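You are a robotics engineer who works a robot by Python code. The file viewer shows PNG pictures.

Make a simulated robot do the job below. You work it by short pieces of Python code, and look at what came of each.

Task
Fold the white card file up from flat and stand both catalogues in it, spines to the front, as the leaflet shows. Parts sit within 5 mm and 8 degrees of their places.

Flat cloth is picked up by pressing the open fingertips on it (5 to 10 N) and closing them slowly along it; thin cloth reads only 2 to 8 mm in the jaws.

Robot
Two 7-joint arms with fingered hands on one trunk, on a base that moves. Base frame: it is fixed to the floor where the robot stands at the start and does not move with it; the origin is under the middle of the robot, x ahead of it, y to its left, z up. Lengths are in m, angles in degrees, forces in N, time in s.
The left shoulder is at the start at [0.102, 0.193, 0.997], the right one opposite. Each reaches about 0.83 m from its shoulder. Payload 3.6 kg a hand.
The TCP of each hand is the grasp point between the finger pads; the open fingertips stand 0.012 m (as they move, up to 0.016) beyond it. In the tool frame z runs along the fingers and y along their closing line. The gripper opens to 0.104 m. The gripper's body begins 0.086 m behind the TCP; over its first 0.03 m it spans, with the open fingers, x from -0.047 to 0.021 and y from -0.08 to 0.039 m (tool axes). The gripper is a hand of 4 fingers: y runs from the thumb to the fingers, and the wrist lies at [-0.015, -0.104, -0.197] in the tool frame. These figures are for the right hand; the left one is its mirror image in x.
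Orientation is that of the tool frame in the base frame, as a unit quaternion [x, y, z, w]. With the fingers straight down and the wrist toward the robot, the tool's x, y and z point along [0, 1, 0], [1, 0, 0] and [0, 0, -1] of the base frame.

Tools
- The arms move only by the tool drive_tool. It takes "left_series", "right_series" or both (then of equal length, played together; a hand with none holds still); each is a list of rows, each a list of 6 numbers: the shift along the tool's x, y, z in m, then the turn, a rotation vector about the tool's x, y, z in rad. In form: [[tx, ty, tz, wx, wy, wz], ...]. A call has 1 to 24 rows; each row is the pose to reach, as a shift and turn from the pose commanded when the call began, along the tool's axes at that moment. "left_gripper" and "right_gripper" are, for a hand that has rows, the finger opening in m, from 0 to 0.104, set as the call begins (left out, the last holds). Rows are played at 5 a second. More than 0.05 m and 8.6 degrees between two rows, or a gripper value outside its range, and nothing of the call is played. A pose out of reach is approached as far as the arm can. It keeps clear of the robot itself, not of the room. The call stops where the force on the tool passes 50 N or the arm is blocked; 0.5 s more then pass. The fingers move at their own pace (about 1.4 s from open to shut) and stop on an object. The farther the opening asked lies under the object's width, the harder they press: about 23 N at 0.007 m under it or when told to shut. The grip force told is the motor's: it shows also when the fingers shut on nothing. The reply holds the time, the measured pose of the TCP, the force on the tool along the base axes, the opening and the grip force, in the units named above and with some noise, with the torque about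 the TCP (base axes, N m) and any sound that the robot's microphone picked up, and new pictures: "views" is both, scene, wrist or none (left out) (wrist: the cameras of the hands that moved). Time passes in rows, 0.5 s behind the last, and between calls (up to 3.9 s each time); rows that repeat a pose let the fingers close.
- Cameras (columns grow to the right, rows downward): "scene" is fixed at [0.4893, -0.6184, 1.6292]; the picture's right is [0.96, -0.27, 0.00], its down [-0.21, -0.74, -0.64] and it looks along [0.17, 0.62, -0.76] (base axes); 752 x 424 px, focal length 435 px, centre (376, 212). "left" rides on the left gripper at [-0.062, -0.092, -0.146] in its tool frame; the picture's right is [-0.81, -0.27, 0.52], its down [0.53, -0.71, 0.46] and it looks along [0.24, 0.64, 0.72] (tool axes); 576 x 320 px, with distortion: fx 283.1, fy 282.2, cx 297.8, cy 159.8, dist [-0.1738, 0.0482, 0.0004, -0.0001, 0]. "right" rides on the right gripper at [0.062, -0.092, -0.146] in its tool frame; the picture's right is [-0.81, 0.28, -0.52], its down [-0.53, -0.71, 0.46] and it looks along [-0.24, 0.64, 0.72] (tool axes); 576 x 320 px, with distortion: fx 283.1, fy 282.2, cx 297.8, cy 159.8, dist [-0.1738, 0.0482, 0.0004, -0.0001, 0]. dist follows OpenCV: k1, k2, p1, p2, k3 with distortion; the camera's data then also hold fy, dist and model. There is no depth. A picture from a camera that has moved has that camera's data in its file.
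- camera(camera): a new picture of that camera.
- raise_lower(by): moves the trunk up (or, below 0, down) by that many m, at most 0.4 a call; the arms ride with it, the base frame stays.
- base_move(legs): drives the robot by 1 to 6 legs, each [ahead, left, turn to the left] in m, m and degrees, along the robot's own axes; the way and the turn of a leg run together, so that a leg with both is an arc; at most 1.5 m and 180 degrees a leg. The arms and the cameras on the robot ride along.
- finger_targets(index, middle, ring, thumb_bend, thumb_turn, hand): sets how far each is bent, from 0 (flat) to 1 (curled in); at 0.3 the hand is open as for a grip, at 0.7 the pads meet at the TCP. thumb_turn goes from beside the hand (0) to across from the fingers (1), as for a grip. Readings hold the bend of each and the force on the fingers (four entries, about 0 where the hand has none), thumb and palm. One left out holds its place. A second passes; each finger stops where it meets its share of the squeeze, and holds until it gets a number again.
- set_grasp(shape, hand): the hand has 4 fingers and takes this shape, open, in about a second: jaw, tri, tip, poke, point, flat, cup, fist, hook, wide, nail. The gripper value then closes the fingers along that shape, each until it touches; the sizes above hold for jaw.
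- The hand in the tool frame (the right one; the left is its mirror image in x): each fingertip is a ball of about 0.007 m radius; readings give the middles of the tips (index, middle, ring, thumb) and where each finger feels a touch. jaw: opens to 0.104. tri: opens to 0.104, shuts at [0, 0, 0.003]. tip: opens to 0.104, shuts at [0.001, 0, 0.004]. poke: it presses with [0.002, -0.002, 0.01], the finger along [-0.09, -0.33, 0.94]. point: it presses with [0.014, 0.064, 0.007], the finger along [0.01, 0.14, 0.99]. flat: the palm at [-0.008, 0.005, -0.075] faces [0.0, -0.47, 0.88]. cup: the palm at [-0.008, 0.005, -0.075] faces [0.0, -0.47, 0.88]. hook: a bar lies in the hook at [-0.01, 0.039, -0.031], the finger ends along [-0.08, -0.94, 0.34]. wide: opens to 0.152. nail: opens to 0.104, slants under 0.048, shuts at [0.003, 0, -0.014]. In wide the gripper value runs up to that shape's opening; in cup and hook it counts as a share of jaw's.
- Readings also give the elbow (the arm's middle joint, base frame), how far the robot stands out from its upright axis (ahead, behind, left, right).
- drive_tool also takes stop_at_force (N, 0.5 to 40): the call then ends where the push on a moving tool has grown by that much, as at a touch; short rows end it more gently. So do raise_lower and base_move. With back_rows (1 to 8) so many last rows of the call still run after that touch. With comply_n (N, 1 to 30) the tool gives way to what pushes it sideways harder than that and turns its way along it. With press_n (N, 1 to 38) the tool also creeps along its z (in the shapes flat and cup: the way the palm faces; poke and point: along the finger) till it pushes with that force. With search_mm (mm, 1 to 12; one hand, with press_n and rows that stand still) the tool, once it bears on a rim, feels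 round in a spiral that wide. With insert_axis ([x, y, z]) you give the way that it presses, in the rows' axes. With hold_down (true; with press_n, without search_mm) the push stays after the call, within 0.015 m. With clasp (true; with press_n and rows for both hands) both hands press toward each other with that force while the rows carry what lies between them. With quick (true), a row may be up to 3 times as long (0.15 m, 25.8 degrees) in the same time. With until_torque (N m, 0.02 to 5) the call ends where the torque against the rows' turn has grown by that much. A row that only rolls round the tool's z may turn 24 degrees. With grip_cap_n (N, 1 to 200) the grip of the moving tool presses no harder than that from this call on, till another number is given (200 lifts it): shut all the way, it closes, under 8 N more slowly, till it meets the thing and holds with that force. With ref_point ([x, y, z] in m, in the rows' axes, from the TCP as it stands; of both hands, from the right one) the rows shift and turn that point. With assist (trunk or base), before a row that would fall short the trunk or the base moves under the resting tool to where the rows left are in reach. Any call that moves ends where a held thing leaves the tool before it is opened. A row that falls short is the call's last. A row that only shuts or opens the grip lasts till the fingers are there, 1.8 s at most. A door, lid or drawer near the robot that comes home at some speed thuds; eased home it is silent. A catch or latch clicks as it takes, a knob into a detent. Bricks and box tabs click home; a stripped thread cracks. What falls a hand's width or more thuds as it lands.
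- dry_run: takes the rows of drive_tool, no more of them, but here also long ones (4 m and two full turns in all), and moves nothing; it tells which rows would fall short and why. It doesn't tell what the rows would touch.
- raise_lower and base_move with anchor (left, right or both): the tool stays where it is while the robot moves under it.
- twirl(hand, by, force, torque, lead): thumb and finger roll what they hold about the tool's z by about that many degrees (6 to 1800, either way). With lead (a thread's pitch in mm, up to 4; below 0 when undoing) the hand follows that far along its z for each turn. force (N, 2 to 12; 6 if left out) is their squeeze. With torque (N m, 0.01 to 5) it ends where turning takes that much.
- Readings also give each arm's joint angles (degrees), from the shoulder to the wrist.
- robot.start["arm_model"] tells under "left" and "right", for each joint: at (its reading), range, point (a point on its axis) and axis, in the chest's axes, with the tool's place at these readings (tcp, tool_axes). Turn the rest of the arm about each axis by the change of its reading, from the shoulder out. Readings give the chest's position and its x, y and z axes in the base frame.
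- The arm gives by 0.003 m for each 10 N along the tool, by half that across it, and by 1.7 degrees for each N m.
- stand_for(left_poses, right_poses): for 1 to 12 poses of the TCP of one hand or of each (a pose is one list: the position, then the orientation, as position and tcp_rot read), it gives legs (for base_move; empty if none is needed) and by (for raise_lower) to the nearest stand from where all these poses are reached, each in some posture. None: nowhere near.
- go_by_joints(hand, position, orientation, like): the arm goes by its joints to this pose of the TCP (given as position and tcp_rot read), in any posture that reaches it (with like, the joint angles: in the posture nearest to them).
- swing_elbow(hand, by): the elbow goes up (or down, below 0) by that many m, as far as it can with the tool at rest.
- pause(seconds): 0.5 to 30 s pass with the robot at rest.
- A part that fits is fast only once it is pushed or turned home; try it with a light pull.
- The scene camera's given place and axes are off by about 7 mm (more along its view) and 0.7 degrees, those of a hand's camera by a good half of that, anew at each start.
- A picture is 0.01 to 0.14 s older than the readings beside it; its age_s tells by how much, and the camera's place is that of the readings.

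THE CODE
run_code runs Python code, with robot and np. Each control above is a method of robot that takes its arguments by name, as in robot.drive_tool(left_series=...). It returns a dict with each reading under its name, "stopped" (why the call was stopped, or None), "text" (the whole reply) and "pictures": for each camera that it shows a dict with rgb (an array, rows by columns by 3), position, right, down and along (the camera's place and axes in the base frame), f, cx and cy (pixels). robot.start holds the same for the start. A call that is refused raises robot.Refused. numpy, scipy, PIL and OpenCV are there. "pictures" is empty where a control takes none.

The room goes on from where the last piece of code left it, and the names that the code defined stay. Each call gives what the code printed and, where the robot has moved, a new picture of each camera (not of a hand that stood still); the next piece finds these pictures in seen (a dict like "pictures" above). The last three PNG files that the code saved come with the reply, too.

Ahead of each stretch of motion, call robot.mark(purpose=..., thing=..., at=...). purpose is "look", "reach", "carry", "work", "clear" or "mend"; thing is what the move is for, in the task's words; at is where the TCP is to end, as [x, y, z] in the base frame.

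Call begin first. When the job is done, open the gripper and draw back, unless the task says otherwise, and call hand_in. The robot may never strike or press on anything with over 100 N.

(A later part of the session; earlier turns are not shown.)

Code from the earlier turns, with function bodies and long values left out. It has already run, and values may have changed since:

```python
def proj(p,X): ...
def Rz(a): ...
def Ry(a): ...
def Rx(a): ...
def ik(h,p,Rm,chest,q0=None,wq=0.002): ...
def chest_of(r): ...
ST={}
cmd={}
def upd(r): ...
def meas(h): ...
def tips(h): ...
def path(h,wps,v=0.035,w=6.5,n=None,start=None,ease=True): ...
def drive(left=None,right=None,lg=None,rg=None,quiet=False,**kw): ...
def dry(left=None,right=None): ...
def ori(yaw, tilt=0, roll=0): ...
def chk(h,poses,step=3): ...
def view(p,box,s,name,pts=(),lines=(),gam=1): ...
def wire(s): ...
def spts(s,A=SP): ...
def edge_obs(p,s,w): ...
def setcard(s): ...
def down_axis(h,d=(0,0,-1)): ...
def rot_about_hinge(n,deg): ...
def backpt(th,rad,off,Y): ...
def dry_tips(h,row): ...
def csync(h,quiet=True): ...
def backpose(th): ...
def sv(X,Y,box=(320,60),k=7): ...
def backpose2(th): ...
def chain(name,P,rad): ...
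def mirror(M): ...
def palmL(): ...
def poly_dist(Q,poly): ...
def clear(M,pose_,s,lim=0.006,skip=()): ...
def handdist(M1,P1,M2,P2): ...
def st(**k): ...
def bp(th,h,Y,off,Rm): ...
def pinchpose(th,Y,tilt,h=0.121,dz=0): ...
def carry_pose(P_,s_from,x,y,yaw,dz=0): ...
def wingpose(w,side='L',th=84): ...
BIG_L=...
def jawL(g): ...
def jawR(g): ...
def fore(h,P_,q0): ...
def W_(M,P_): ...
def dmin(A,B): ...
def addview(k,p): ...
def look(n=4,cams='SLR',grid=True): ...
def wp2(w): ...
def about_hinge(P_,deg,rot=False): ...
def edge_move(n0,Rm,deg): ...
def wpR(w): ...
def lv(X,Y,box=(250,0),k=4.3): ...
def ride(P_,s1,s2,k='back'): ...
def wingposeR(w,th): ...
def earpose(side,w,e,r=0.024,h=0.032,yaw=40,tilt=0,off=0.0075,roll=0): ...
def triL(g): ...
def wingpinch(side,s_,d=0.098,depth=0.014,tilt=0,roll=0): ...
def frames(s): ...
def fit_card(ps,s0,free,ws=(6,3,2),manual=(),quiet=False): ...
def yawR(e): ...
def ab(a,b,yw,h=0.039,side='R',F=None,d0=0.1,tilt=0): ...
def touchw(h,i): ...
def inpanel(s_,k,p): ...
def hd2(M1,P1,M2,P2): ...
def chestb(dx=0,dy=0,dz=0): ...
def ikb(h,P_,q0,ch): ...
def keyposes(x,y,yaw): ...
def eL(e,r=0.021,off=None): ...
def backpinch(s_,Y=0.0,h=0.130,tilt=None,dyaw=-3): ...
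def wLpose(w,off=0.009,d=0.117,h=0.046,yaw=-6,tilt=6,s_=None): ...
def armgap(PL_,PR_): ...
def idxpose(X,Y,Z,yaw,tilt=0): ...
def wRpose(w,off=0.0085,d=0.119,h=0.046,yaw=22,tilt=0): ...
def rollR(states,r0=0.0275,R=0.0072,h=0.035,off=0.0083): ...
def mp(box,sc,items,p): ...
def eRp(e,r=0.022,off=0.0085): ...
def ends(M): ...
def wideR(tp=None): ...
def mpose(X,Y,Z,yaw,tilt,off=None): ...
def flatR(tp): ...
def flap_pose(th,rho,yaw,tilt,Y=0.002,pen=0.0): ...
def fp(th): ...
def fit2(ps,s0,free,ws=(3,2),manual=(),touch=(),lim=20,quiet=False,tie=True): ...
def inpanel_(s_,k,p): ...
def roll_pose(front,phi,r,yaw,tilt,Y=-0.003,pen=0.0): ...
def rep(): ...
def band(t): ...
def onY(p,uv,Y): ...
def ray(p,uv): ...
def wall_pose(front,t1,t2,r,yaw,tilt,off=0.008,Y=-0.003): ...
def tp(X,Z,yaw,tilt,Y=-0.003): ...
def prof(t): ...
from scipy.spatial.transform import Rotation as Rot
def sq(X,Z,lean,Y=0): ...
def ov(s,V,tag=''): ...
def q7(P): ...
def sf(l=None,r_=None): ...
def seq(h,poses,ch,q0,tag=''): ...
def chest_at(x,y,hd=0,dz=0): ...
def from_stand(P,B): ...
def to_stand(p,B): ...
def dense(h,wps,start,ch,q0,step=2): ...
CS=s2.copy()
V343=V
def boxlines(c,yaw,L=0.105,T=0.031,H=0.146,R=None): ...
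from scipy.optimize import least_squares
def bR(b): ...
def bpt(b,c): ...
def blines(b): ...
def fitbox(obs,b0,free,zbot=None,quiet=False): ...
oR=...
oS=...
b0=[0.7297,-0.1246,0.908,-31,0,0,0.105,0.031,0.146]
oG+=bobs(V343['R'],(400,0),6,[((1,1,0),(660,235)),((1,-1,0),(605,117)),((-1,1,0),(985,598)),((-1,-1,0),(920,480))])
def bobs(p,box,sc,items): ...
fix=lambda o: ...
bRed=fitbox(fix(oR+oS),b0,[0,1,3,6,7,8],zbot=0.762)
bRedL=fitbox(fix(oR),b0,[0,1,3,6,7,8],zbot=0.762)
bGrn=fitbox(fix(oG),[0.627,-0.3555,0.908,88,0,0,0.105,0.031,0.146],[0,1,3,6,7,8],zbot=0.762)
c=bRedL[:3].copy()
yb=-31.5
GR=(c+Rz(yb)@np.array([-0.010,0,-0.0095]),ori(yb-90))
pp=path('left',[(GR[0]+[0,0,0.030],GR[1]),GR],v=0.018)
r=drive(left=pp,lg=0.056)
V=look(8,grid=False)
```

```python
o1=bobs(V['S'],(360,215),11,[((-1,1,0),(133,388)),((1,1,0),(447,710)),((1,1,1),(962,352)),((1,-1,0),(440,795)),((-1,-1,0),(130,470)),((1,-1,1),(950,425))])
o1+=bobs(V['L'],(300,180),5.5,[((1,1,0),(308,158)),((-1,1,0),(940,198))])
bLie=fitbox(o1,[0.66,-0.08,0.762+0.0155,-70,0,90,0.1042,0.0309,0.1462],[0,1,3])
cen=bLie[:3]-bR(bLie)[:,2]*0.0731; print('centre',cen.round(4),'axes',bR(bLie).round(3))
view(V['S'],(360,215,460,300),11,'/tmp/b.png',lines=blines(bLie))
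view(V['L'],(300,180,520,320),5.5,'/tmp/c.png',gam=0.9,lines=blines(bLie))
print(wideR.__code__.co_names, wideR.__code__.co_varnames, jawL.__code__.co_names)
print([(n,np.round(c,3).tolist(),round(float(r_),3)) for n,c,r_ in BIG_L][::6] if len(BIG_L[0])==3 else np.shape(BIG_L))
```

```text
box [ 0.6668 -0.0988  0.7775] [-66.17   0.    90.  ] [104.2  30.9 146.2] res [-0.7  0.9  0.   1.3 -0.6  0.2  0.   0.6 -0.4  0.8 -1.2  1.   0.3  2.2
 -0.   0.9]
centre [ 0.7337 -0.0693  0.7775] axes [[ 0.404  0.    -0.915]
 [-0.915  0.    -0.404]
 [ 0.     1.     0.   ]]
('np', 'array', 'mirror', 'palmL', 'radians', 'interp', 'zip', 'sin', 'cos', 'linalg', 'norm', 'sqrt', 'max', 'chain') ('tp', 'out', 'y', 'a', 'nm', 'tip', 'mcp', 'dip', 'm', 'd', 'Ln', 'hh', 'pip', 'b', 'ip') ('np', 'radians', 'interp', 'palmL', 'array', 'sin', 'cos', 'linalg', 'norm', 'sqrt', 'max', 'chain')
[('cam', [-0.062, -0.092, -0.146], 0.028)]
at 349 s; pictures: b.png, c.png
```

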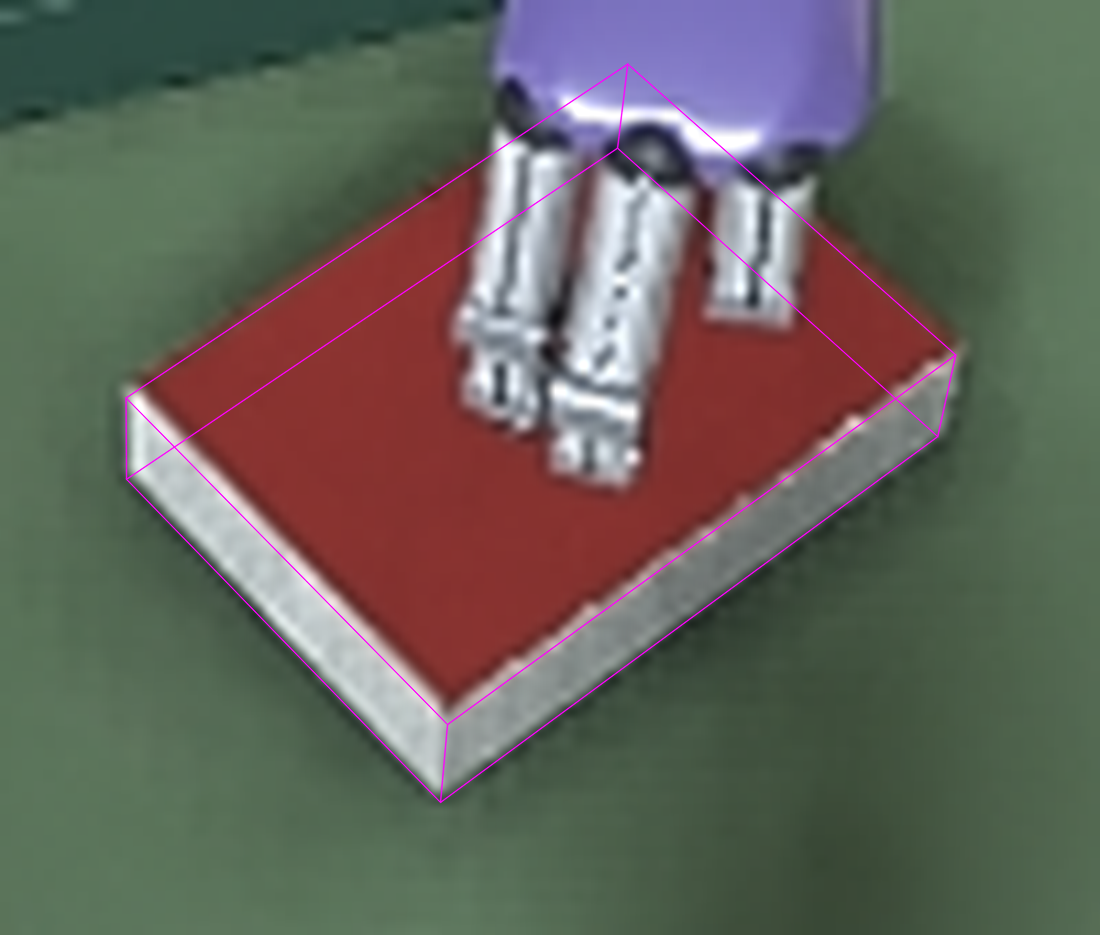

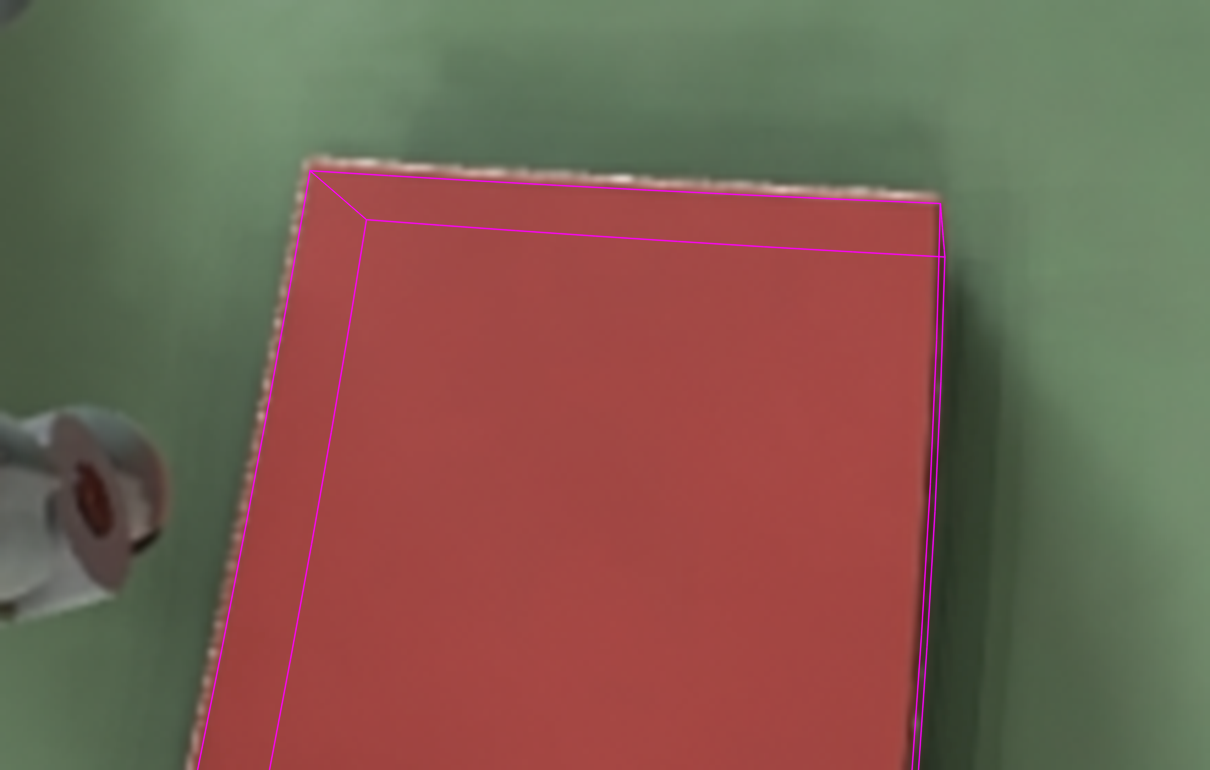

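```python
V=look(8)
o1=bobs(V['S'],(360,215),11,[((-1,1,0),(133,388)),((1,1,0),(447,710)),((1,1,1),(962,352)),((1,-1,0),(440,795)),((-1,-1,0),(130,470)),((1,-1,1),(950,425))])
o1+=bobs(V['L'],(300,180),5.5,[((1,1,0),(308,158)),((-1,1,0),(940,198))])
bLie=fitbox(o1,[0.66,-0.08,0.762+0.0155,-70,0,90,0.1042,0.0309,0.1462],[0,1,3])
bLie2=fitbox(o1,bLie,[0,1,2,3])
bLie3=fitbox(o1,bLie,[0,1,2,3,4,5])
view(V['S'],(360,215,460,300),11,'/tmp/b.png',lines=blines(bLie2))
view(V['L'],(170,30,520,320),3.5,'/tmp/c.png',gam=0.9,lines=blines(bLie2)+blines(bGrn))
```

```text
box [ 0.6668 -0.0988  0.7775] [-66.17   0.    90.  ] [104.2  30.9 146.2] res [-0.7  0.9  0.   1.3 -0.6  0.2  0.   0.6 -0.4  0.8 -1.2  1.   0.3  2.2
 -0.   0.9]
box [ 0.6667 -0.0987  0.7815] [-66.89   0.    90.  ] [104.2  30.9 146.2] res [-0.5 -0.3 -0.2  0.5 -0.1 -0.1 -0.2 -0.1 -0.2 -0.3 -0.7  0.7 -0.9  0.3
  0.   0.2]
box [ 0.6667 -0.0988  0.7807] [-6.706e+01 -2.000e-02  9.121e+01] [104.2  30.9 146.2] res [-0.6 -0.  -0.4  0.8  0.  -0.5 -0.1  0.  -0.  -0.2 -0.4  0.2 -0.5  0.1
  0.   0.3]
at 349 s; pictures: b.png, c.png
```

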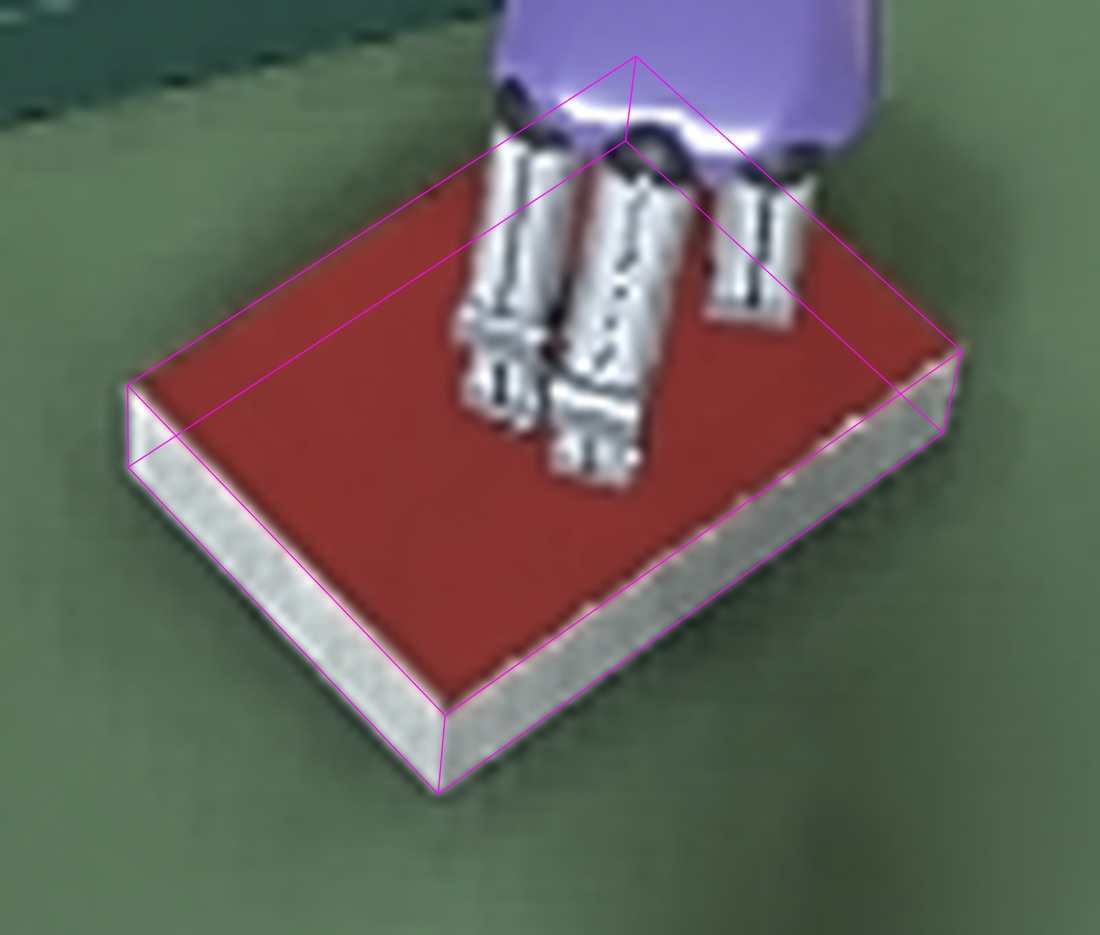

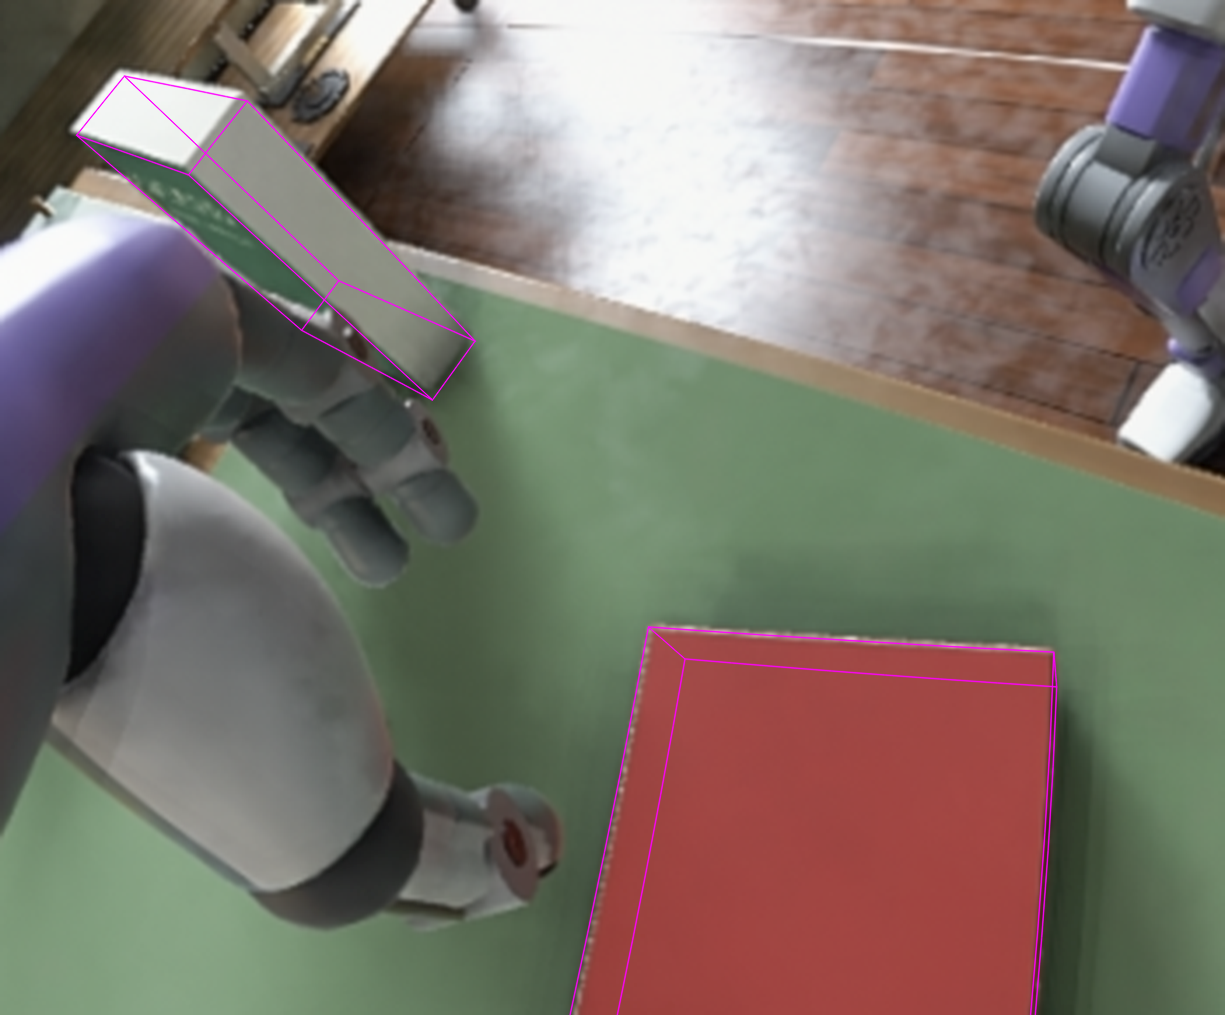

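```python
bLie=bLie2.copy(); bLie[2]=0.7805
def bcen(b): return b[:3]-bR(b)[:,2]*b[8]/2
def lenG(b,al=22,s=0.005,d=0.0065):
    R=bR(b); e1,e2,e3=R.T
    z=-(np.cos(np.radians(al))*e2+np.sin(np.radians(al))*e3); y=e1; x=np.cross(y,z)
    return (bcen(b)+e3*s+e2*(b[7]/2-d),np.c_[x,y,z])
def upright(x,y,psi,lift=0,z0=0.763): return np.array([x,y,z0+0.1462+lift,psi,0,0,0.1042,0.0309,0.1462])
def segd(a,b_,P):
    t=np.clip(((P-a)@(b_-a))/((b_-a)@(b_-a)),0,1); return np.linalg.norm(P-(a+t[:,None]*(b_-a)),axis=1).min()
def cardpts(s):
    return np.concatenate([np.linspace(np.array(l[i]),np.array(l[i+1]),12) for l in wire(s) for i in range(len(l)-1)])
CP=cardpts(CS)
def armchk(pp,q0=None,step=2):
    q=np.array(ST['left_joint angles'] if q0 is None else q0,float); ch=chest_of(ST)
    for i,P in enumerate(pp):
        q,e,J=ik('left',P[0],P[1],ch,q)
        if i%step==0 or i==len(pp)-1 or e>0.5:
            print(i,P[0].round(3),np.round(q),round(float(e),1),'elb',J[3].round(2),'wr',J[5].round(2),'file-forearm',round(segd(J[3],J[5],CP),3),'reach',round(float(np.linalg.norm(J[5]-J[1])),3))
    return q
G1=lenG(bLie); PRE=(G1[0]-G1[1][:,2]*0.04,G1[1])
p1=path('left',[PRE,G1],v=0.03); q=armchk(p1,step=3)
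for psi in (-30,-10):
    bU=upright(0.725,-0.115,psi); G2=lenG(bU)
    p2=path('left',[(G1[0]+[0,0,0.02],G1[1]),(G2[0]+[0,0,0.03],G2[1]),G2],start=G1,w=7.5); print('psi',psi); armchk(p2,q,3)
```

```text
0 [ 0.721 -0.118  0.898] [100.  28. -55.  76.  96. -90. -61.] 0.0 elb [0.59 0.17 1.02] wr [ 0.78 -0.03  1.1 ] file-forearm 0.198 reach 0.509
3 [ 0.717 -0.105  0.888] [ 95.  36. -54.  93.  86. -79. -43.] 0.0 elb [0.57 0.22 1.01] wr [ 0.73 -0.01  1.09] file-forearm 0.185 reach 0.454
6 [ 0.716 -0.091  0.863] [ 87.  42. -54. 109.  65. -70. -20.] 0.0 elb [0.54 0.25 0.99] wr [0.67 0.   1.06] file-forearm 0.183 reach 0.398
9 [ 0.716 -0.078  0.828] [ 79.  43. -55. 117.  40. -69.   1.] 0.0 elb [0.52 0.26 0.96] wr [ 0.62 -0.01  1.02] file-forearm 0.174 reach 0.364
11 [ 0.729 -0.072  0.789] [ 75.  43. -57. 112.  37. -63.  -1.] 0.0 elb [0.51 0.26 0.95] wr [0.63 0.   0.98] file-forearm 0.166 reach 0.386
psi -30
0 [ 0.729 -0.072  0.81 ] [ 77.  43. -56. 113.  39. -66.  -0.] 0.0 elb [0.52 0.26 0.95] wr [0.63 0.   1.  ] file-forearm 0.172 reach 0.379
3 [ 0.729 -0.075  0.832] [ 78.  44. -49. 109.  55. -64.   2.] 0.0 elb [0.52 0.27 0.96] wr [0.67 0.03 1.02] file-forearm 0.174 reach 0.397
6 [ 0.729 -0.084  0.851] [ 76.  44. -43. 102.  71. -62.   4.] 0.0 elb [0.52 0.27 0.96] wr [0.7  0.05 1.02] file-forearm 0.165 reach 0.423
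9 [ 0.729 -0.096  0.864] [ 73.  42. -37.  95.  85. -59.   7.] 0.0 elb [0.51 0.26 0.94] wr [0.73 0.08 1.  ] file-forearm 0.147 reach 0.449
12 [ 0.729 -0.105  0.87 ] [ 67.  39. -31.  89.  97. -56.  11.] 0.0 elb [0.5  0.26 0.92] wr [0.74 0.1  0.97] file-forearm 0.127 reach 0.468
15 [ 0.729 -0.107  0.867] [ 62.  36. -27.  86. 104. -54.  12.] 0.0 elb [0.48 0.25 0.9 ] wr [0.73 0.11 0.93] file-forearm 0.112 reach 0.48
16 [ 0.729 -0.107  0.841] [ 61.  35. -27.  82. 105. -54.   7.] 0.0 elb [0.48 0.24 0.89] wr [0.73 0.11 0.9 ] file-forearm 0.103 reach 0.49
psi -10
0 [ 0.729 -0.072  0.81 ] [ 77.  43. -56. 113.  39. -66.  -0.] 0.0 elb [0.52 0.26 0.95] wr [0.63 0.   1.  ] file-forearm 0.172 reach 0.379
3 [ 0.729 -0.075  0.831] [ 76.  45. -49. 112.  50. -62.   6.] 0.0 elb [0.51 0.27 0.95] wr [0.65 0.03 1.02] file-forearm 0.175 reach 0.386
6 [ 0.728 -0.082  0.849] [ 72.  46. -42. 109.  60. -57.  15.] 0.0 elb [0.5  0.28 0.95] wr [0.67 0.05 1.02] file-forearm 0.171 reach 0.396
9 [ 0.728 -0.093  0.862] [ 66.  45. -35. 107.  68. -51.  24.] 0.0 elb [0.49 0.28 0.93] wr [0.68 0.08 1.  ] file-forearm 0.16 reach 0.404
12 [ 0.727 -0.102  0.869] [ 59.  43. -30. 106.  72. -43.  35.] 0.0 elb [0.47 0.28 0.91] wr [0.67 0.09 0.97] file-forearm 0.146 reach 0.408
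15 [ 0.727 -0.106  0.871] [ 51.  41. -25. 106.  74. -36.  44.] 0.0 elb [0.44 0.28 0.89] wr [0.66 0.1  0.94] file-forearm 0.134 reach 0.409
17 [ 0.727 -0.106  0.841] [ 48.  39. -25. 102.  78. -32.  39.] 0.0 elb [0.43 0.27 0.88] wr [0.66 0.1  0.9 ] file-forearm 0.122 reach 0.423
at 349 s; pictures: none, as the robot has not moved
```

```python
robot.mark(purpose='mend',thing='red catalogue',at=G1[0].round(4).tolist())
r=robot.finger_targets(index=0.16,middle=0.16,thumb_bend=0.16,hand='left'); upd(r); print(ST['left_bend'],ST['left_fingertips'])
p1=path('left',[PRE],v=0.03,w=7.5); print(len(p1))
r=drive(left=p1)
print(ST['left_bend'],ST['left_fingertips'])
V=look(8)
view(V['S'],(355,195,460,300),10,'/tmp/b.png',lines=blines(bLie),pts=list(tips('left')))
view(V['L'],(150,60,520,320),3.3,'/tmp/c.png',gam=0.9,lines=blines(bLie),pts=list(tips('left')))
```

```text
[0.21, 0.19, 0.95, 0.23, 0.99] [[-0.0084, 0.0737, -0.0051], [0.0116, 0.0772, -0.0013], [0.0239, -0.0078, -0.0554], [0.0052, -0.0696, -0.0028]]
9
t 352.8 stopped None []
left [0.7159, -0.0797, 0.8267] F [0.2, 0.8, -0.5] gap 0.1344 grip 0.0 ff [0.0, 0.1, 0.0, 0.0, 0.1, 0.0] q [80.6, 43.7, -58.0, 117.3, 39.5, -68.7, 3.9] elb [0.5277, 0.262, 0.9648]
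  err mm [ 0.4 -1.8  0.2] deg 0.2
["left joints allow a turn about the tool's z of: [200.0, -140.0]", 'stops so far: 1, the hardest at 50 N']
[0.15, 0.16, 0.95, 0.23, 0.99] [[-0.0081, 0.078, -0.0072], [0.0122, 0.0818, -0.0025], [0.0239, -0.0078, -0.0554], [0.0052, -0.0696, -0.0028]]
at 353 s; pictures: scene, left, b.png, c.png
```

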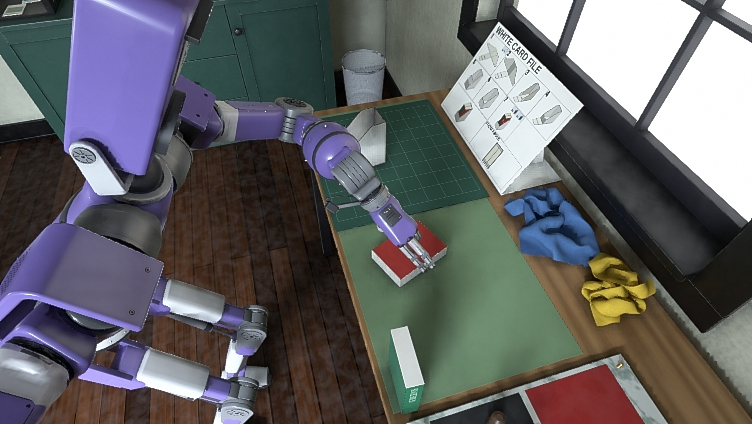

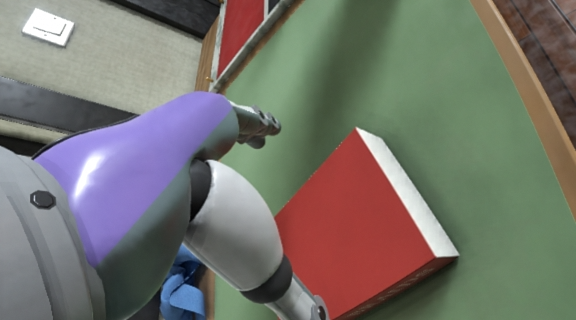

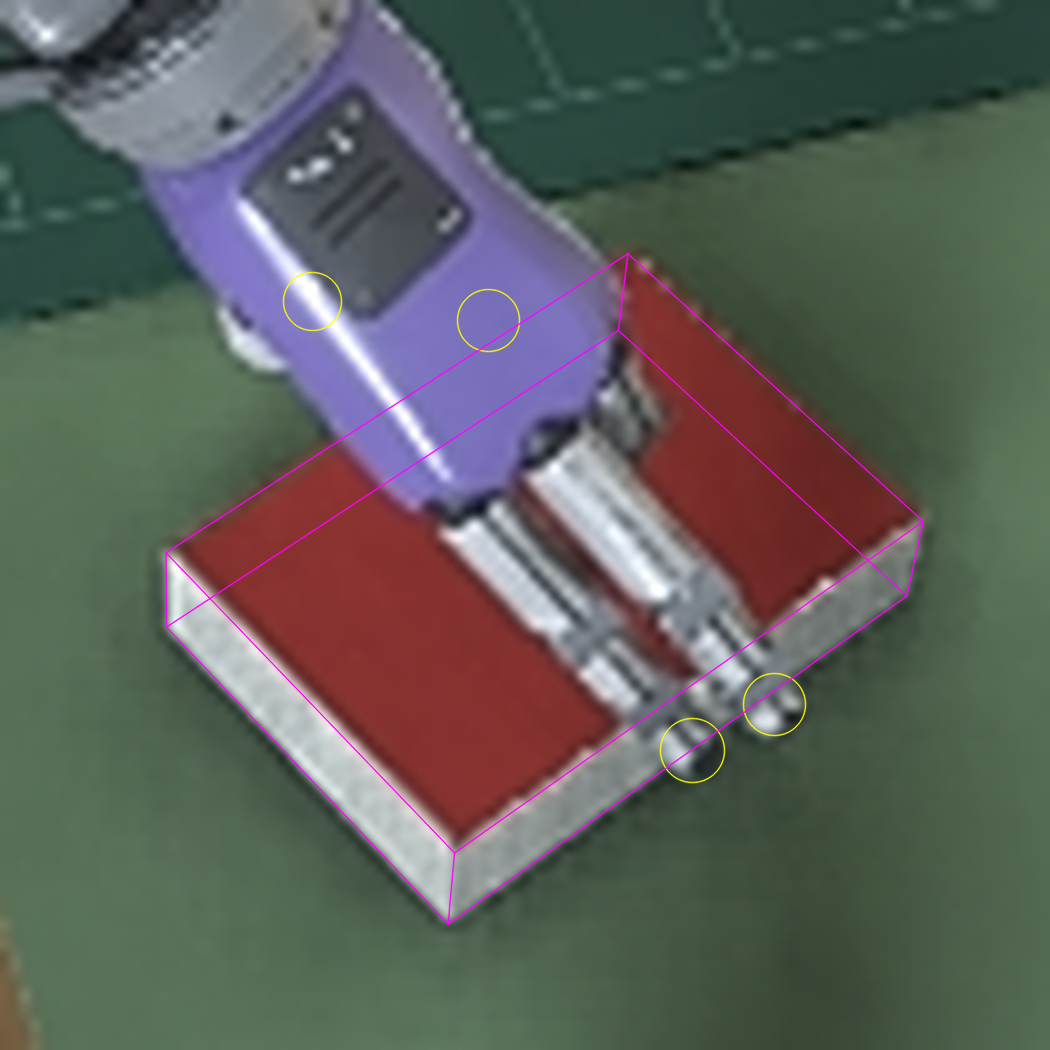

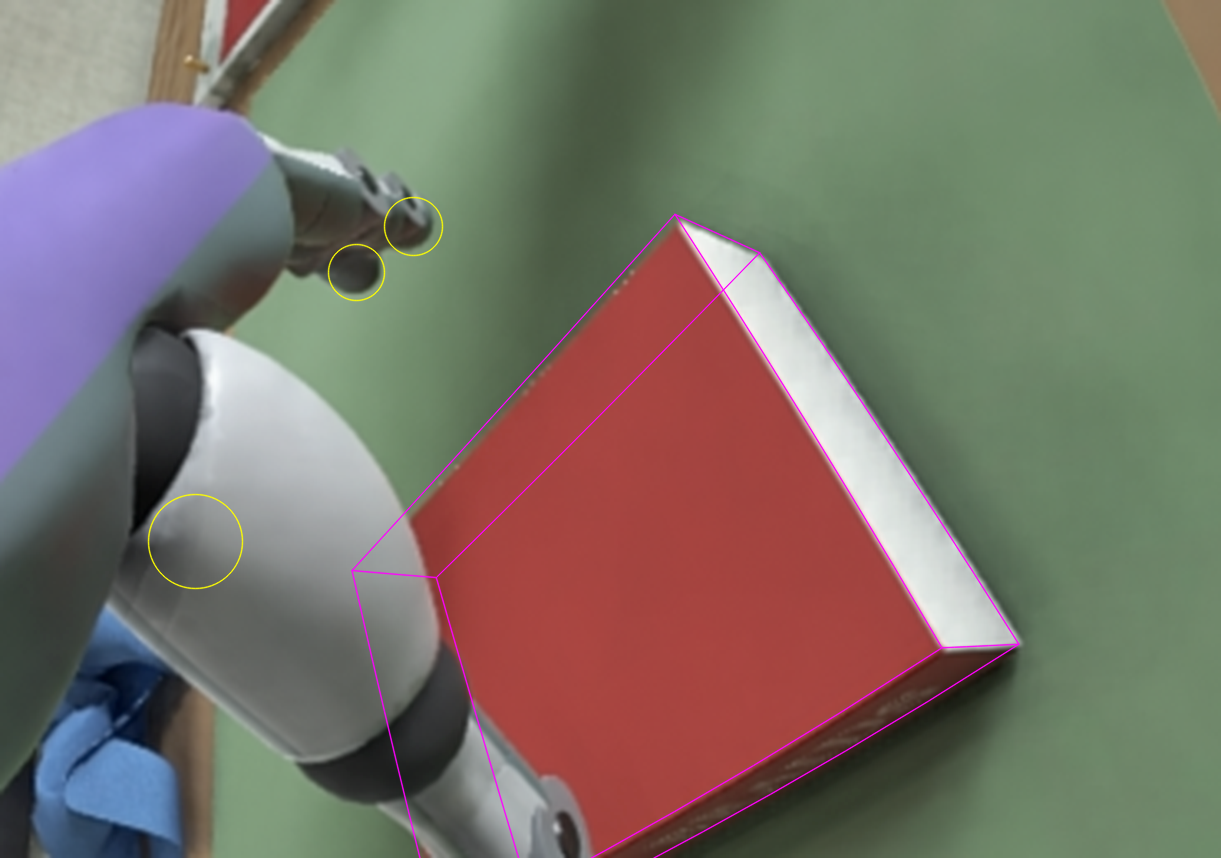

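```python
o2=bobs(V['L'],(150,60),3.3,[((1,1,0),(679,220)),((1,-1,0),(761,254)),((-1,1,0),(943,650)),((-1,-1,0),(1021,645))])
bL3=fitbox(o1+o2,bLie,[0,1,2,3]); bL4=fitbox(o1[-2:]+o2,bLie,[0,1,2,3])
bLie=bL3.copy(); bLie[2]=min(bL3[2],0.780)
G1=lenG(bLie,d=0.007); G1=(G1[0]-G1[1][:,1]*0.001,G1[1])
pp=path('left',[G1],v=0.012)
r=drive(left=pp,stop_at_force=4)
print(ST['left_fingertips'])
if r['stopped'] is None:
    r=robot.finger_targets(index=0.6,middle=0.6,thumb_bend=0.6,hand='left'); upd(r)
    print(ST['left_bend'],ST['left_fingertips'],ST['left_finger forces'],ST['left_touch'],ST['left_ft_force'],ST['left_gripper_force'],ST['left_finger_gap'])
V=look(4)
view(V['S'],(355,195,460,300),10,'/tmp/b.png',lines=blines(bLie),pts=list(tips('left')))
view(V['L'],(150,20,520,320),3.3,'/tmp/c.png',gam=0.9,lines=blines(bLie))
```

```text
box [ 0.6666 -0.0984  0.78  ] [-66.82   0.    90.  ] [104.2  30.9 146.2] res [-0.6 -0.  -0.3  0.7 -0.3  0.  -0.3  0.1 -0.3 -0.  -0.9  0.9 -0.   0.9
  0.5  0.8 -0.9 -1.2 -0.1  0.1  0.3 -0.2 -0.2  0.1]
box [ 0.6664 -0.0984  0.78  ] [-66.93   0.    90.  ] [104.2  30.9 146.2] res [ 0.   0.6  0.6  0.7 -0.6 -1.4  0.1 -0.1  0.4 -0.2 -0.1  0.1]
t 354.9 stopped None []
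left [0.7283, -0.0726, 0.7893] F [-0.4, -1.1, -0.4] gap 0.1345 grip 0.0 ff [0.0, 0.0, 0.0, 0.0, 0.1, 0.0] q [77.2, 43.8, -59.0, 112.1, 37.4, -62.2, 1.1] elb [0.5177, 0.2654, 0.9518]
  err mm [-0.5 -1.9  0.9] deg 0.2
["left joints allow a turn about the tool's z of: [190.0, -160.0]", 'stops so far: 1, the hardest at 50 N']
[[-0.0081, 0.078, -0.0072], [0.0122, 0.0818, -0.0025], [0.0239, -0.0078, -0.0554], [0.0052, -0.0696, -0.0028]]
[0.35, 0.35, 0.95, 0.22, 0.98] [[-0.0056, 0.0535, 0.0041], [0.0124, 0.0512, 0.0057], [0.0239, -0.0078, -0.0554], [0.0035, -0.0672, -0.0018]] [0.5, 2.1, 0.0, 0.0, 0.8, 0.0] [[-0.0079, 0.0462, -0.0058], [0.0119, 0.046, 0.0057], None, [0.0023, -0.0586, -0.002]] [1.3, -1.8, 0.9] 1.6 0.106
at 356 s; pictures: scene, left, b.png, c.png
```

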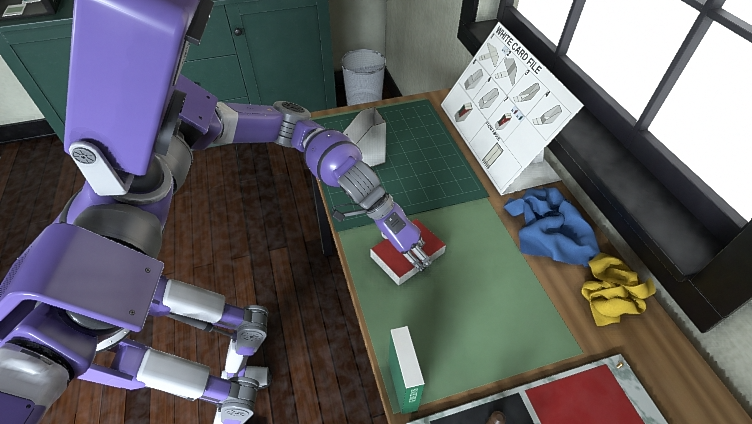

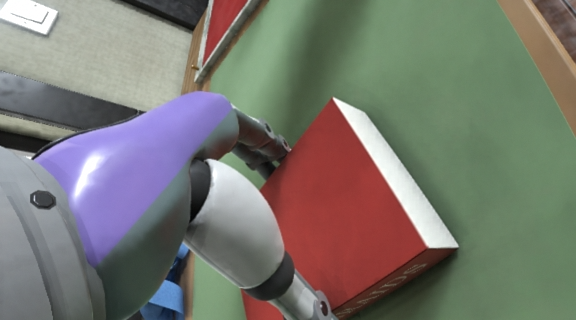

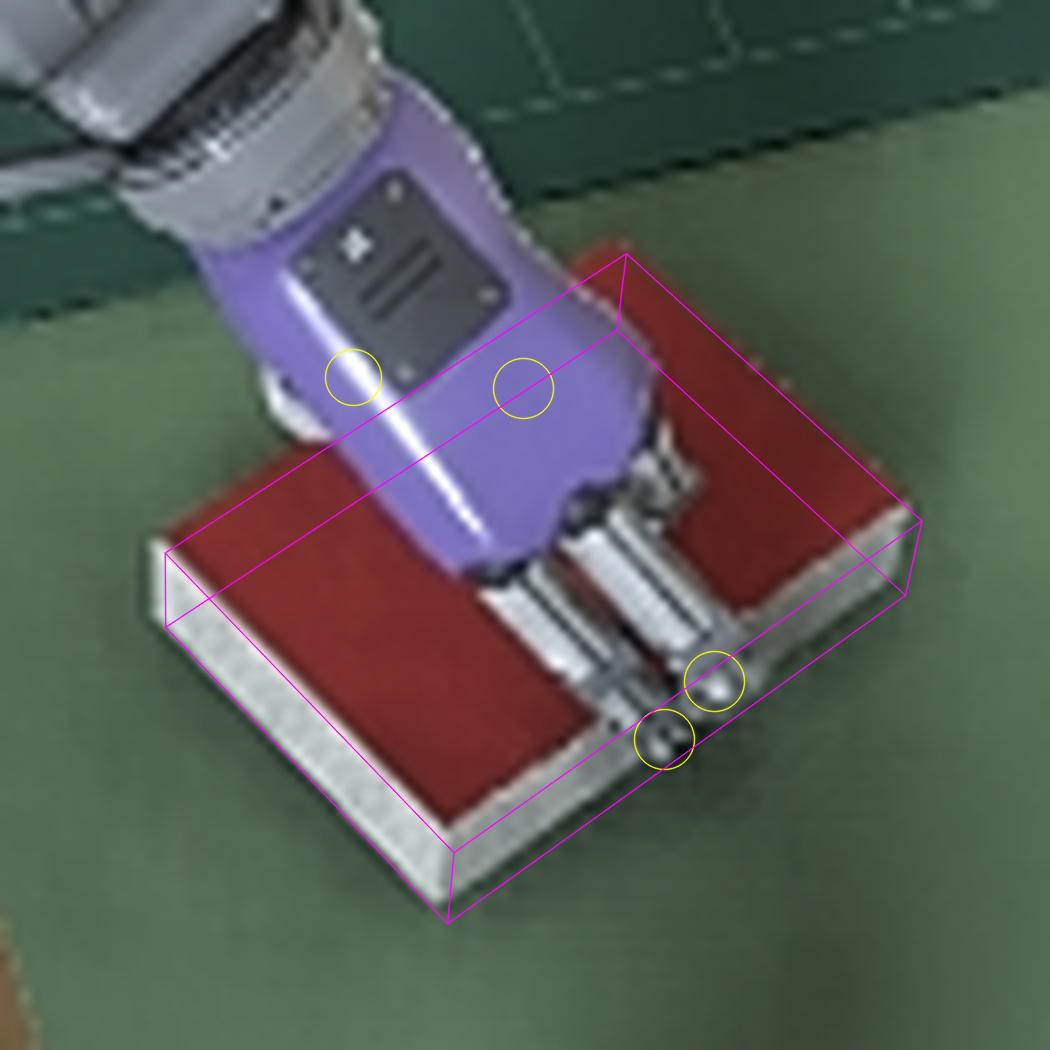

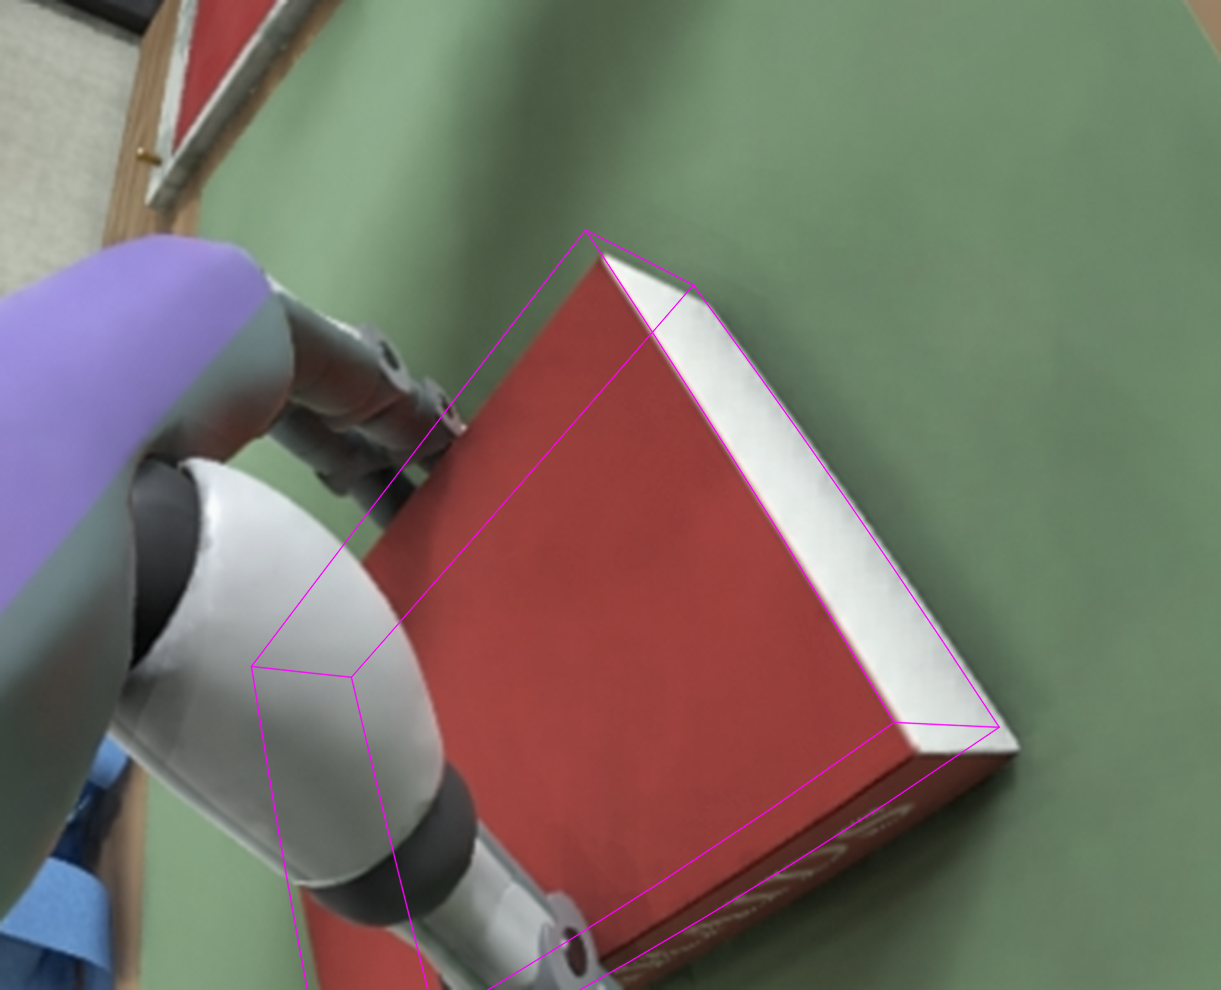

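```python
r=robot.pause(seconds=0.8); upd(r)
def fr(): print('bend',ST['left_bend'],'tips',ST['left_fingertips'],'\n ff',ST['left_finger forces'],'touch',ST['left_touch'],'\n F',ST['left_ft_force'],ST.get('left_mean force'),'T',ST['left_ft_torque'],'grip',ST['left_gripper_force'],'gap',ST['left_finger_gap'],'pos',ST['left_position'])
fr()
```

```text
bend [0.35, 0.35, 0.95, 0.17, 0.98] tips [[-0.0056, 0.0535, 0.0041], [0.0124, 0.0512, 0.0057], [0.0239, -0.0078, -0.0554], [0.0019, -0.0671, -0.0018]] 
 ff [1.5, 1.3, 0.0, 0.0, 1.3, 0.0] touch [[-0.0073, 0.0465, -0.0043], [0.0124, 0.0452, 0.0057], None, [0.0004, -0.06, -0.0019]] 
 F [0.9, -0.8, 1.7] [0.36, -0.85, 1.63] T [0.03, 0.02, -0.07] grip 1.9 gap 0.1052 pos [0.7283, -0.073, 0.7897]
at 357 s; pictures: scene
```

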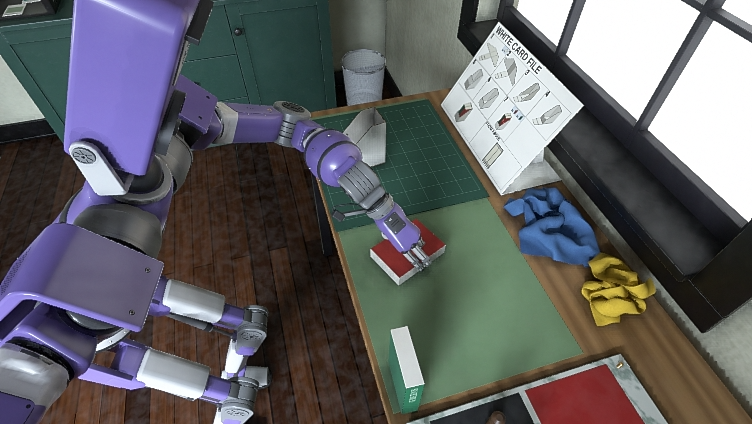

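```python
r=drive(left=[cmd['left']],lg=0.085); fr()
V=look(4)
view(V['L'],(150,20,520,320),3.3,'/tmp/c.png',gam=0.9,lines=blines(bLie))
```

```text
t 357.9 stopped None []
left [0.7276, -0.0717, 0.7897] F [-0.2, 2.0, 3.2] gap 0.0997 grip 23.3 ff [12.8, 9.0, 0.0, 0.0, 23.0, 0.0] q [77.5, 43.7, -59.1, 112.2, 37.5, -63.1, 1.3] elb [0.5172, 0.2667, 0.9491]
  err mm [-1.2 -1.   1.3] deg 0.5
["left joints allow a turn about the tool's z of: [190.0, -160.0]", 'stops so far: 1, the hardest at 50 N']
bend [0.35, 0.35, 0.99, 0.27, 0.98] tips [[-0.0083, 0.0525, 0.0041], [0.0094, 0.0523, 0.0052], [0.0255, -0.0065, -0.061], [0.0019, -0.0629, 0.0003]] 
 ff [12.8, 9.0, 0.0, 0.0, 23.0, 0.0] touch [[-0.0094, 0.047, -0.0058], [0.0105, 0.047, 0.0055], None, [0.0012, -0.0587, -0.0012]] 
 F [-0.2, 2.0, 3.2] [-0.92, 1.26, 2.79] T [0.2, 0.09, 0.1] grip 23.3 gap 0.0997 pos [0.7276, -0.0717, 0.7897]
at 358 s; pictures: scene, left, c.png
```

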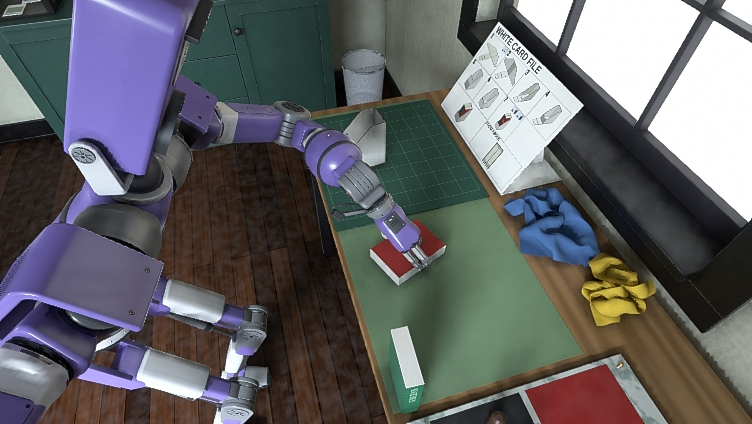

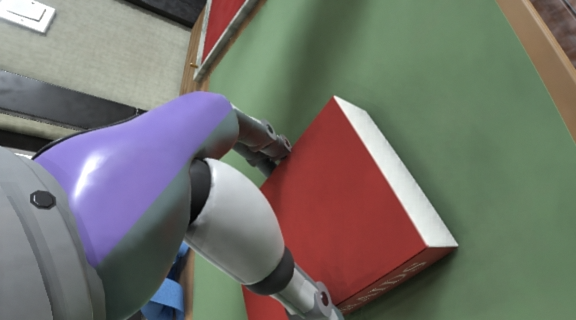

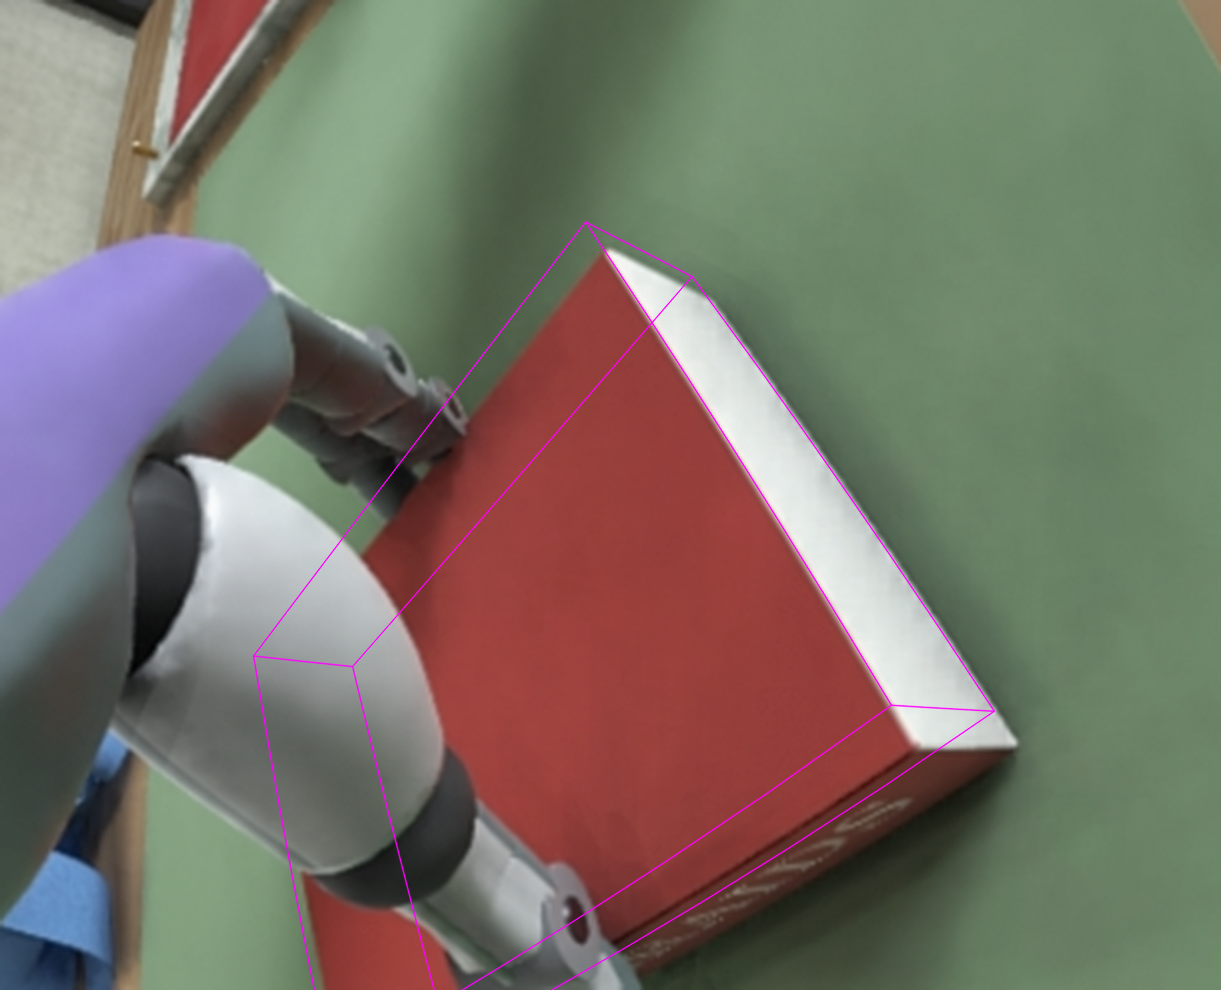

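```python
o3=bobs(V['L'],(150,20),3.3,[((1,1,0),(607,249)),((1,-1,0),(710,298)),((-1,1,0),(918,748)),((-1,-1,0),(1018,744))])
bG=fitbox(o3,bLie,[0,1,3]); Pg=meas('left')
def rel(P,b): return (P[1].T@(b[:3]-P[0]),P[1].T@bR(b))
def unrel(P,rl,dims=(0.1042,0.0309,0.1462)):
    R=P[1]@rl[1]; e=Rot.from_matrix(R).as_euler('ZYX',degrees=True)
    return np.r_[P[0]+P[1]@rl[0],e,dims]
RLr=rel(Pg,bG)
p0,R0=cmd['left']
r=drive(left=path('left',[(p0+[0,0,0.022],R0)],v=0.007)+[(p0+[0,0,0.022],R0)]); fr()
V=look(4)
bb=unrel(meas('left'),RLr)
view(V['L'],(150,20,520,320),3.3,'/tmp/c.png',gam=0.9,lines=blines(bb))
view(V['S'],(355,195,460,300),10,'/tmp/b.png',lines=blines(bb))
```

```text
box [ 0.6644 -0.0926  0.78  ] [-66.34   0.    90.  ] [104.2  30.9 146.2] res [-3.7 -2.  -2.3 -0.6  0.2  0.1  0.3  0.9]
t 359.5 stopped stopped in row 5 (left hand): the held thing left the tool; the commanded pose is now the measured one []
left [0.7297, -0.0698, 0.8122] F [0.6, 0.8, 0.3] gap 0.0851 grip 0.0 ff [0.0, 0.0, 0.0, 0.1, 0.0, 0.0] q [79.3, 44.4, -57.8, 113.9, 40.0, -64.9, 0.9] elb [0.5229, 0.2704, 0.9591]
  err mm [0.9 0.9 1.8] deg 0.3
["left joints allow a turn about the tool's z of: [190.0, -150.0]", 'stops so far: 1, the hardest at 50 N', 'stopped in row 5 (left hand): the held thing left the tool; the commanded pose is now the measured one']
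bend [0.37, 0.38, 0.96, 0.37, 0.98] tips [[-0.0085, 0.0492, 0.0032], [0.0091, 0.0494, 0.0046], [0.0252, -0.0067, -0.0557], [-0.0001, -0.0501, 0.0029]] 
 ff [0.0, 0.0, 0.0, 0.1, 0.0, 0.0] touch [[-0.0094, 0.047, -0.0058], [0.0105, 0.047, 0.0055], None, [0.0012, -0.0587, -0.0012]] 
 F [0.6, 0.8, 0.3] [-0.92, 1.26, 2.79] T [0.04, 0.01, 0.01] grip 0.0 gap 0.0851 pos [0.7297, -0.0698, 0.8122]
at 359 s; pictures: scene, left, c.png, b.png
```

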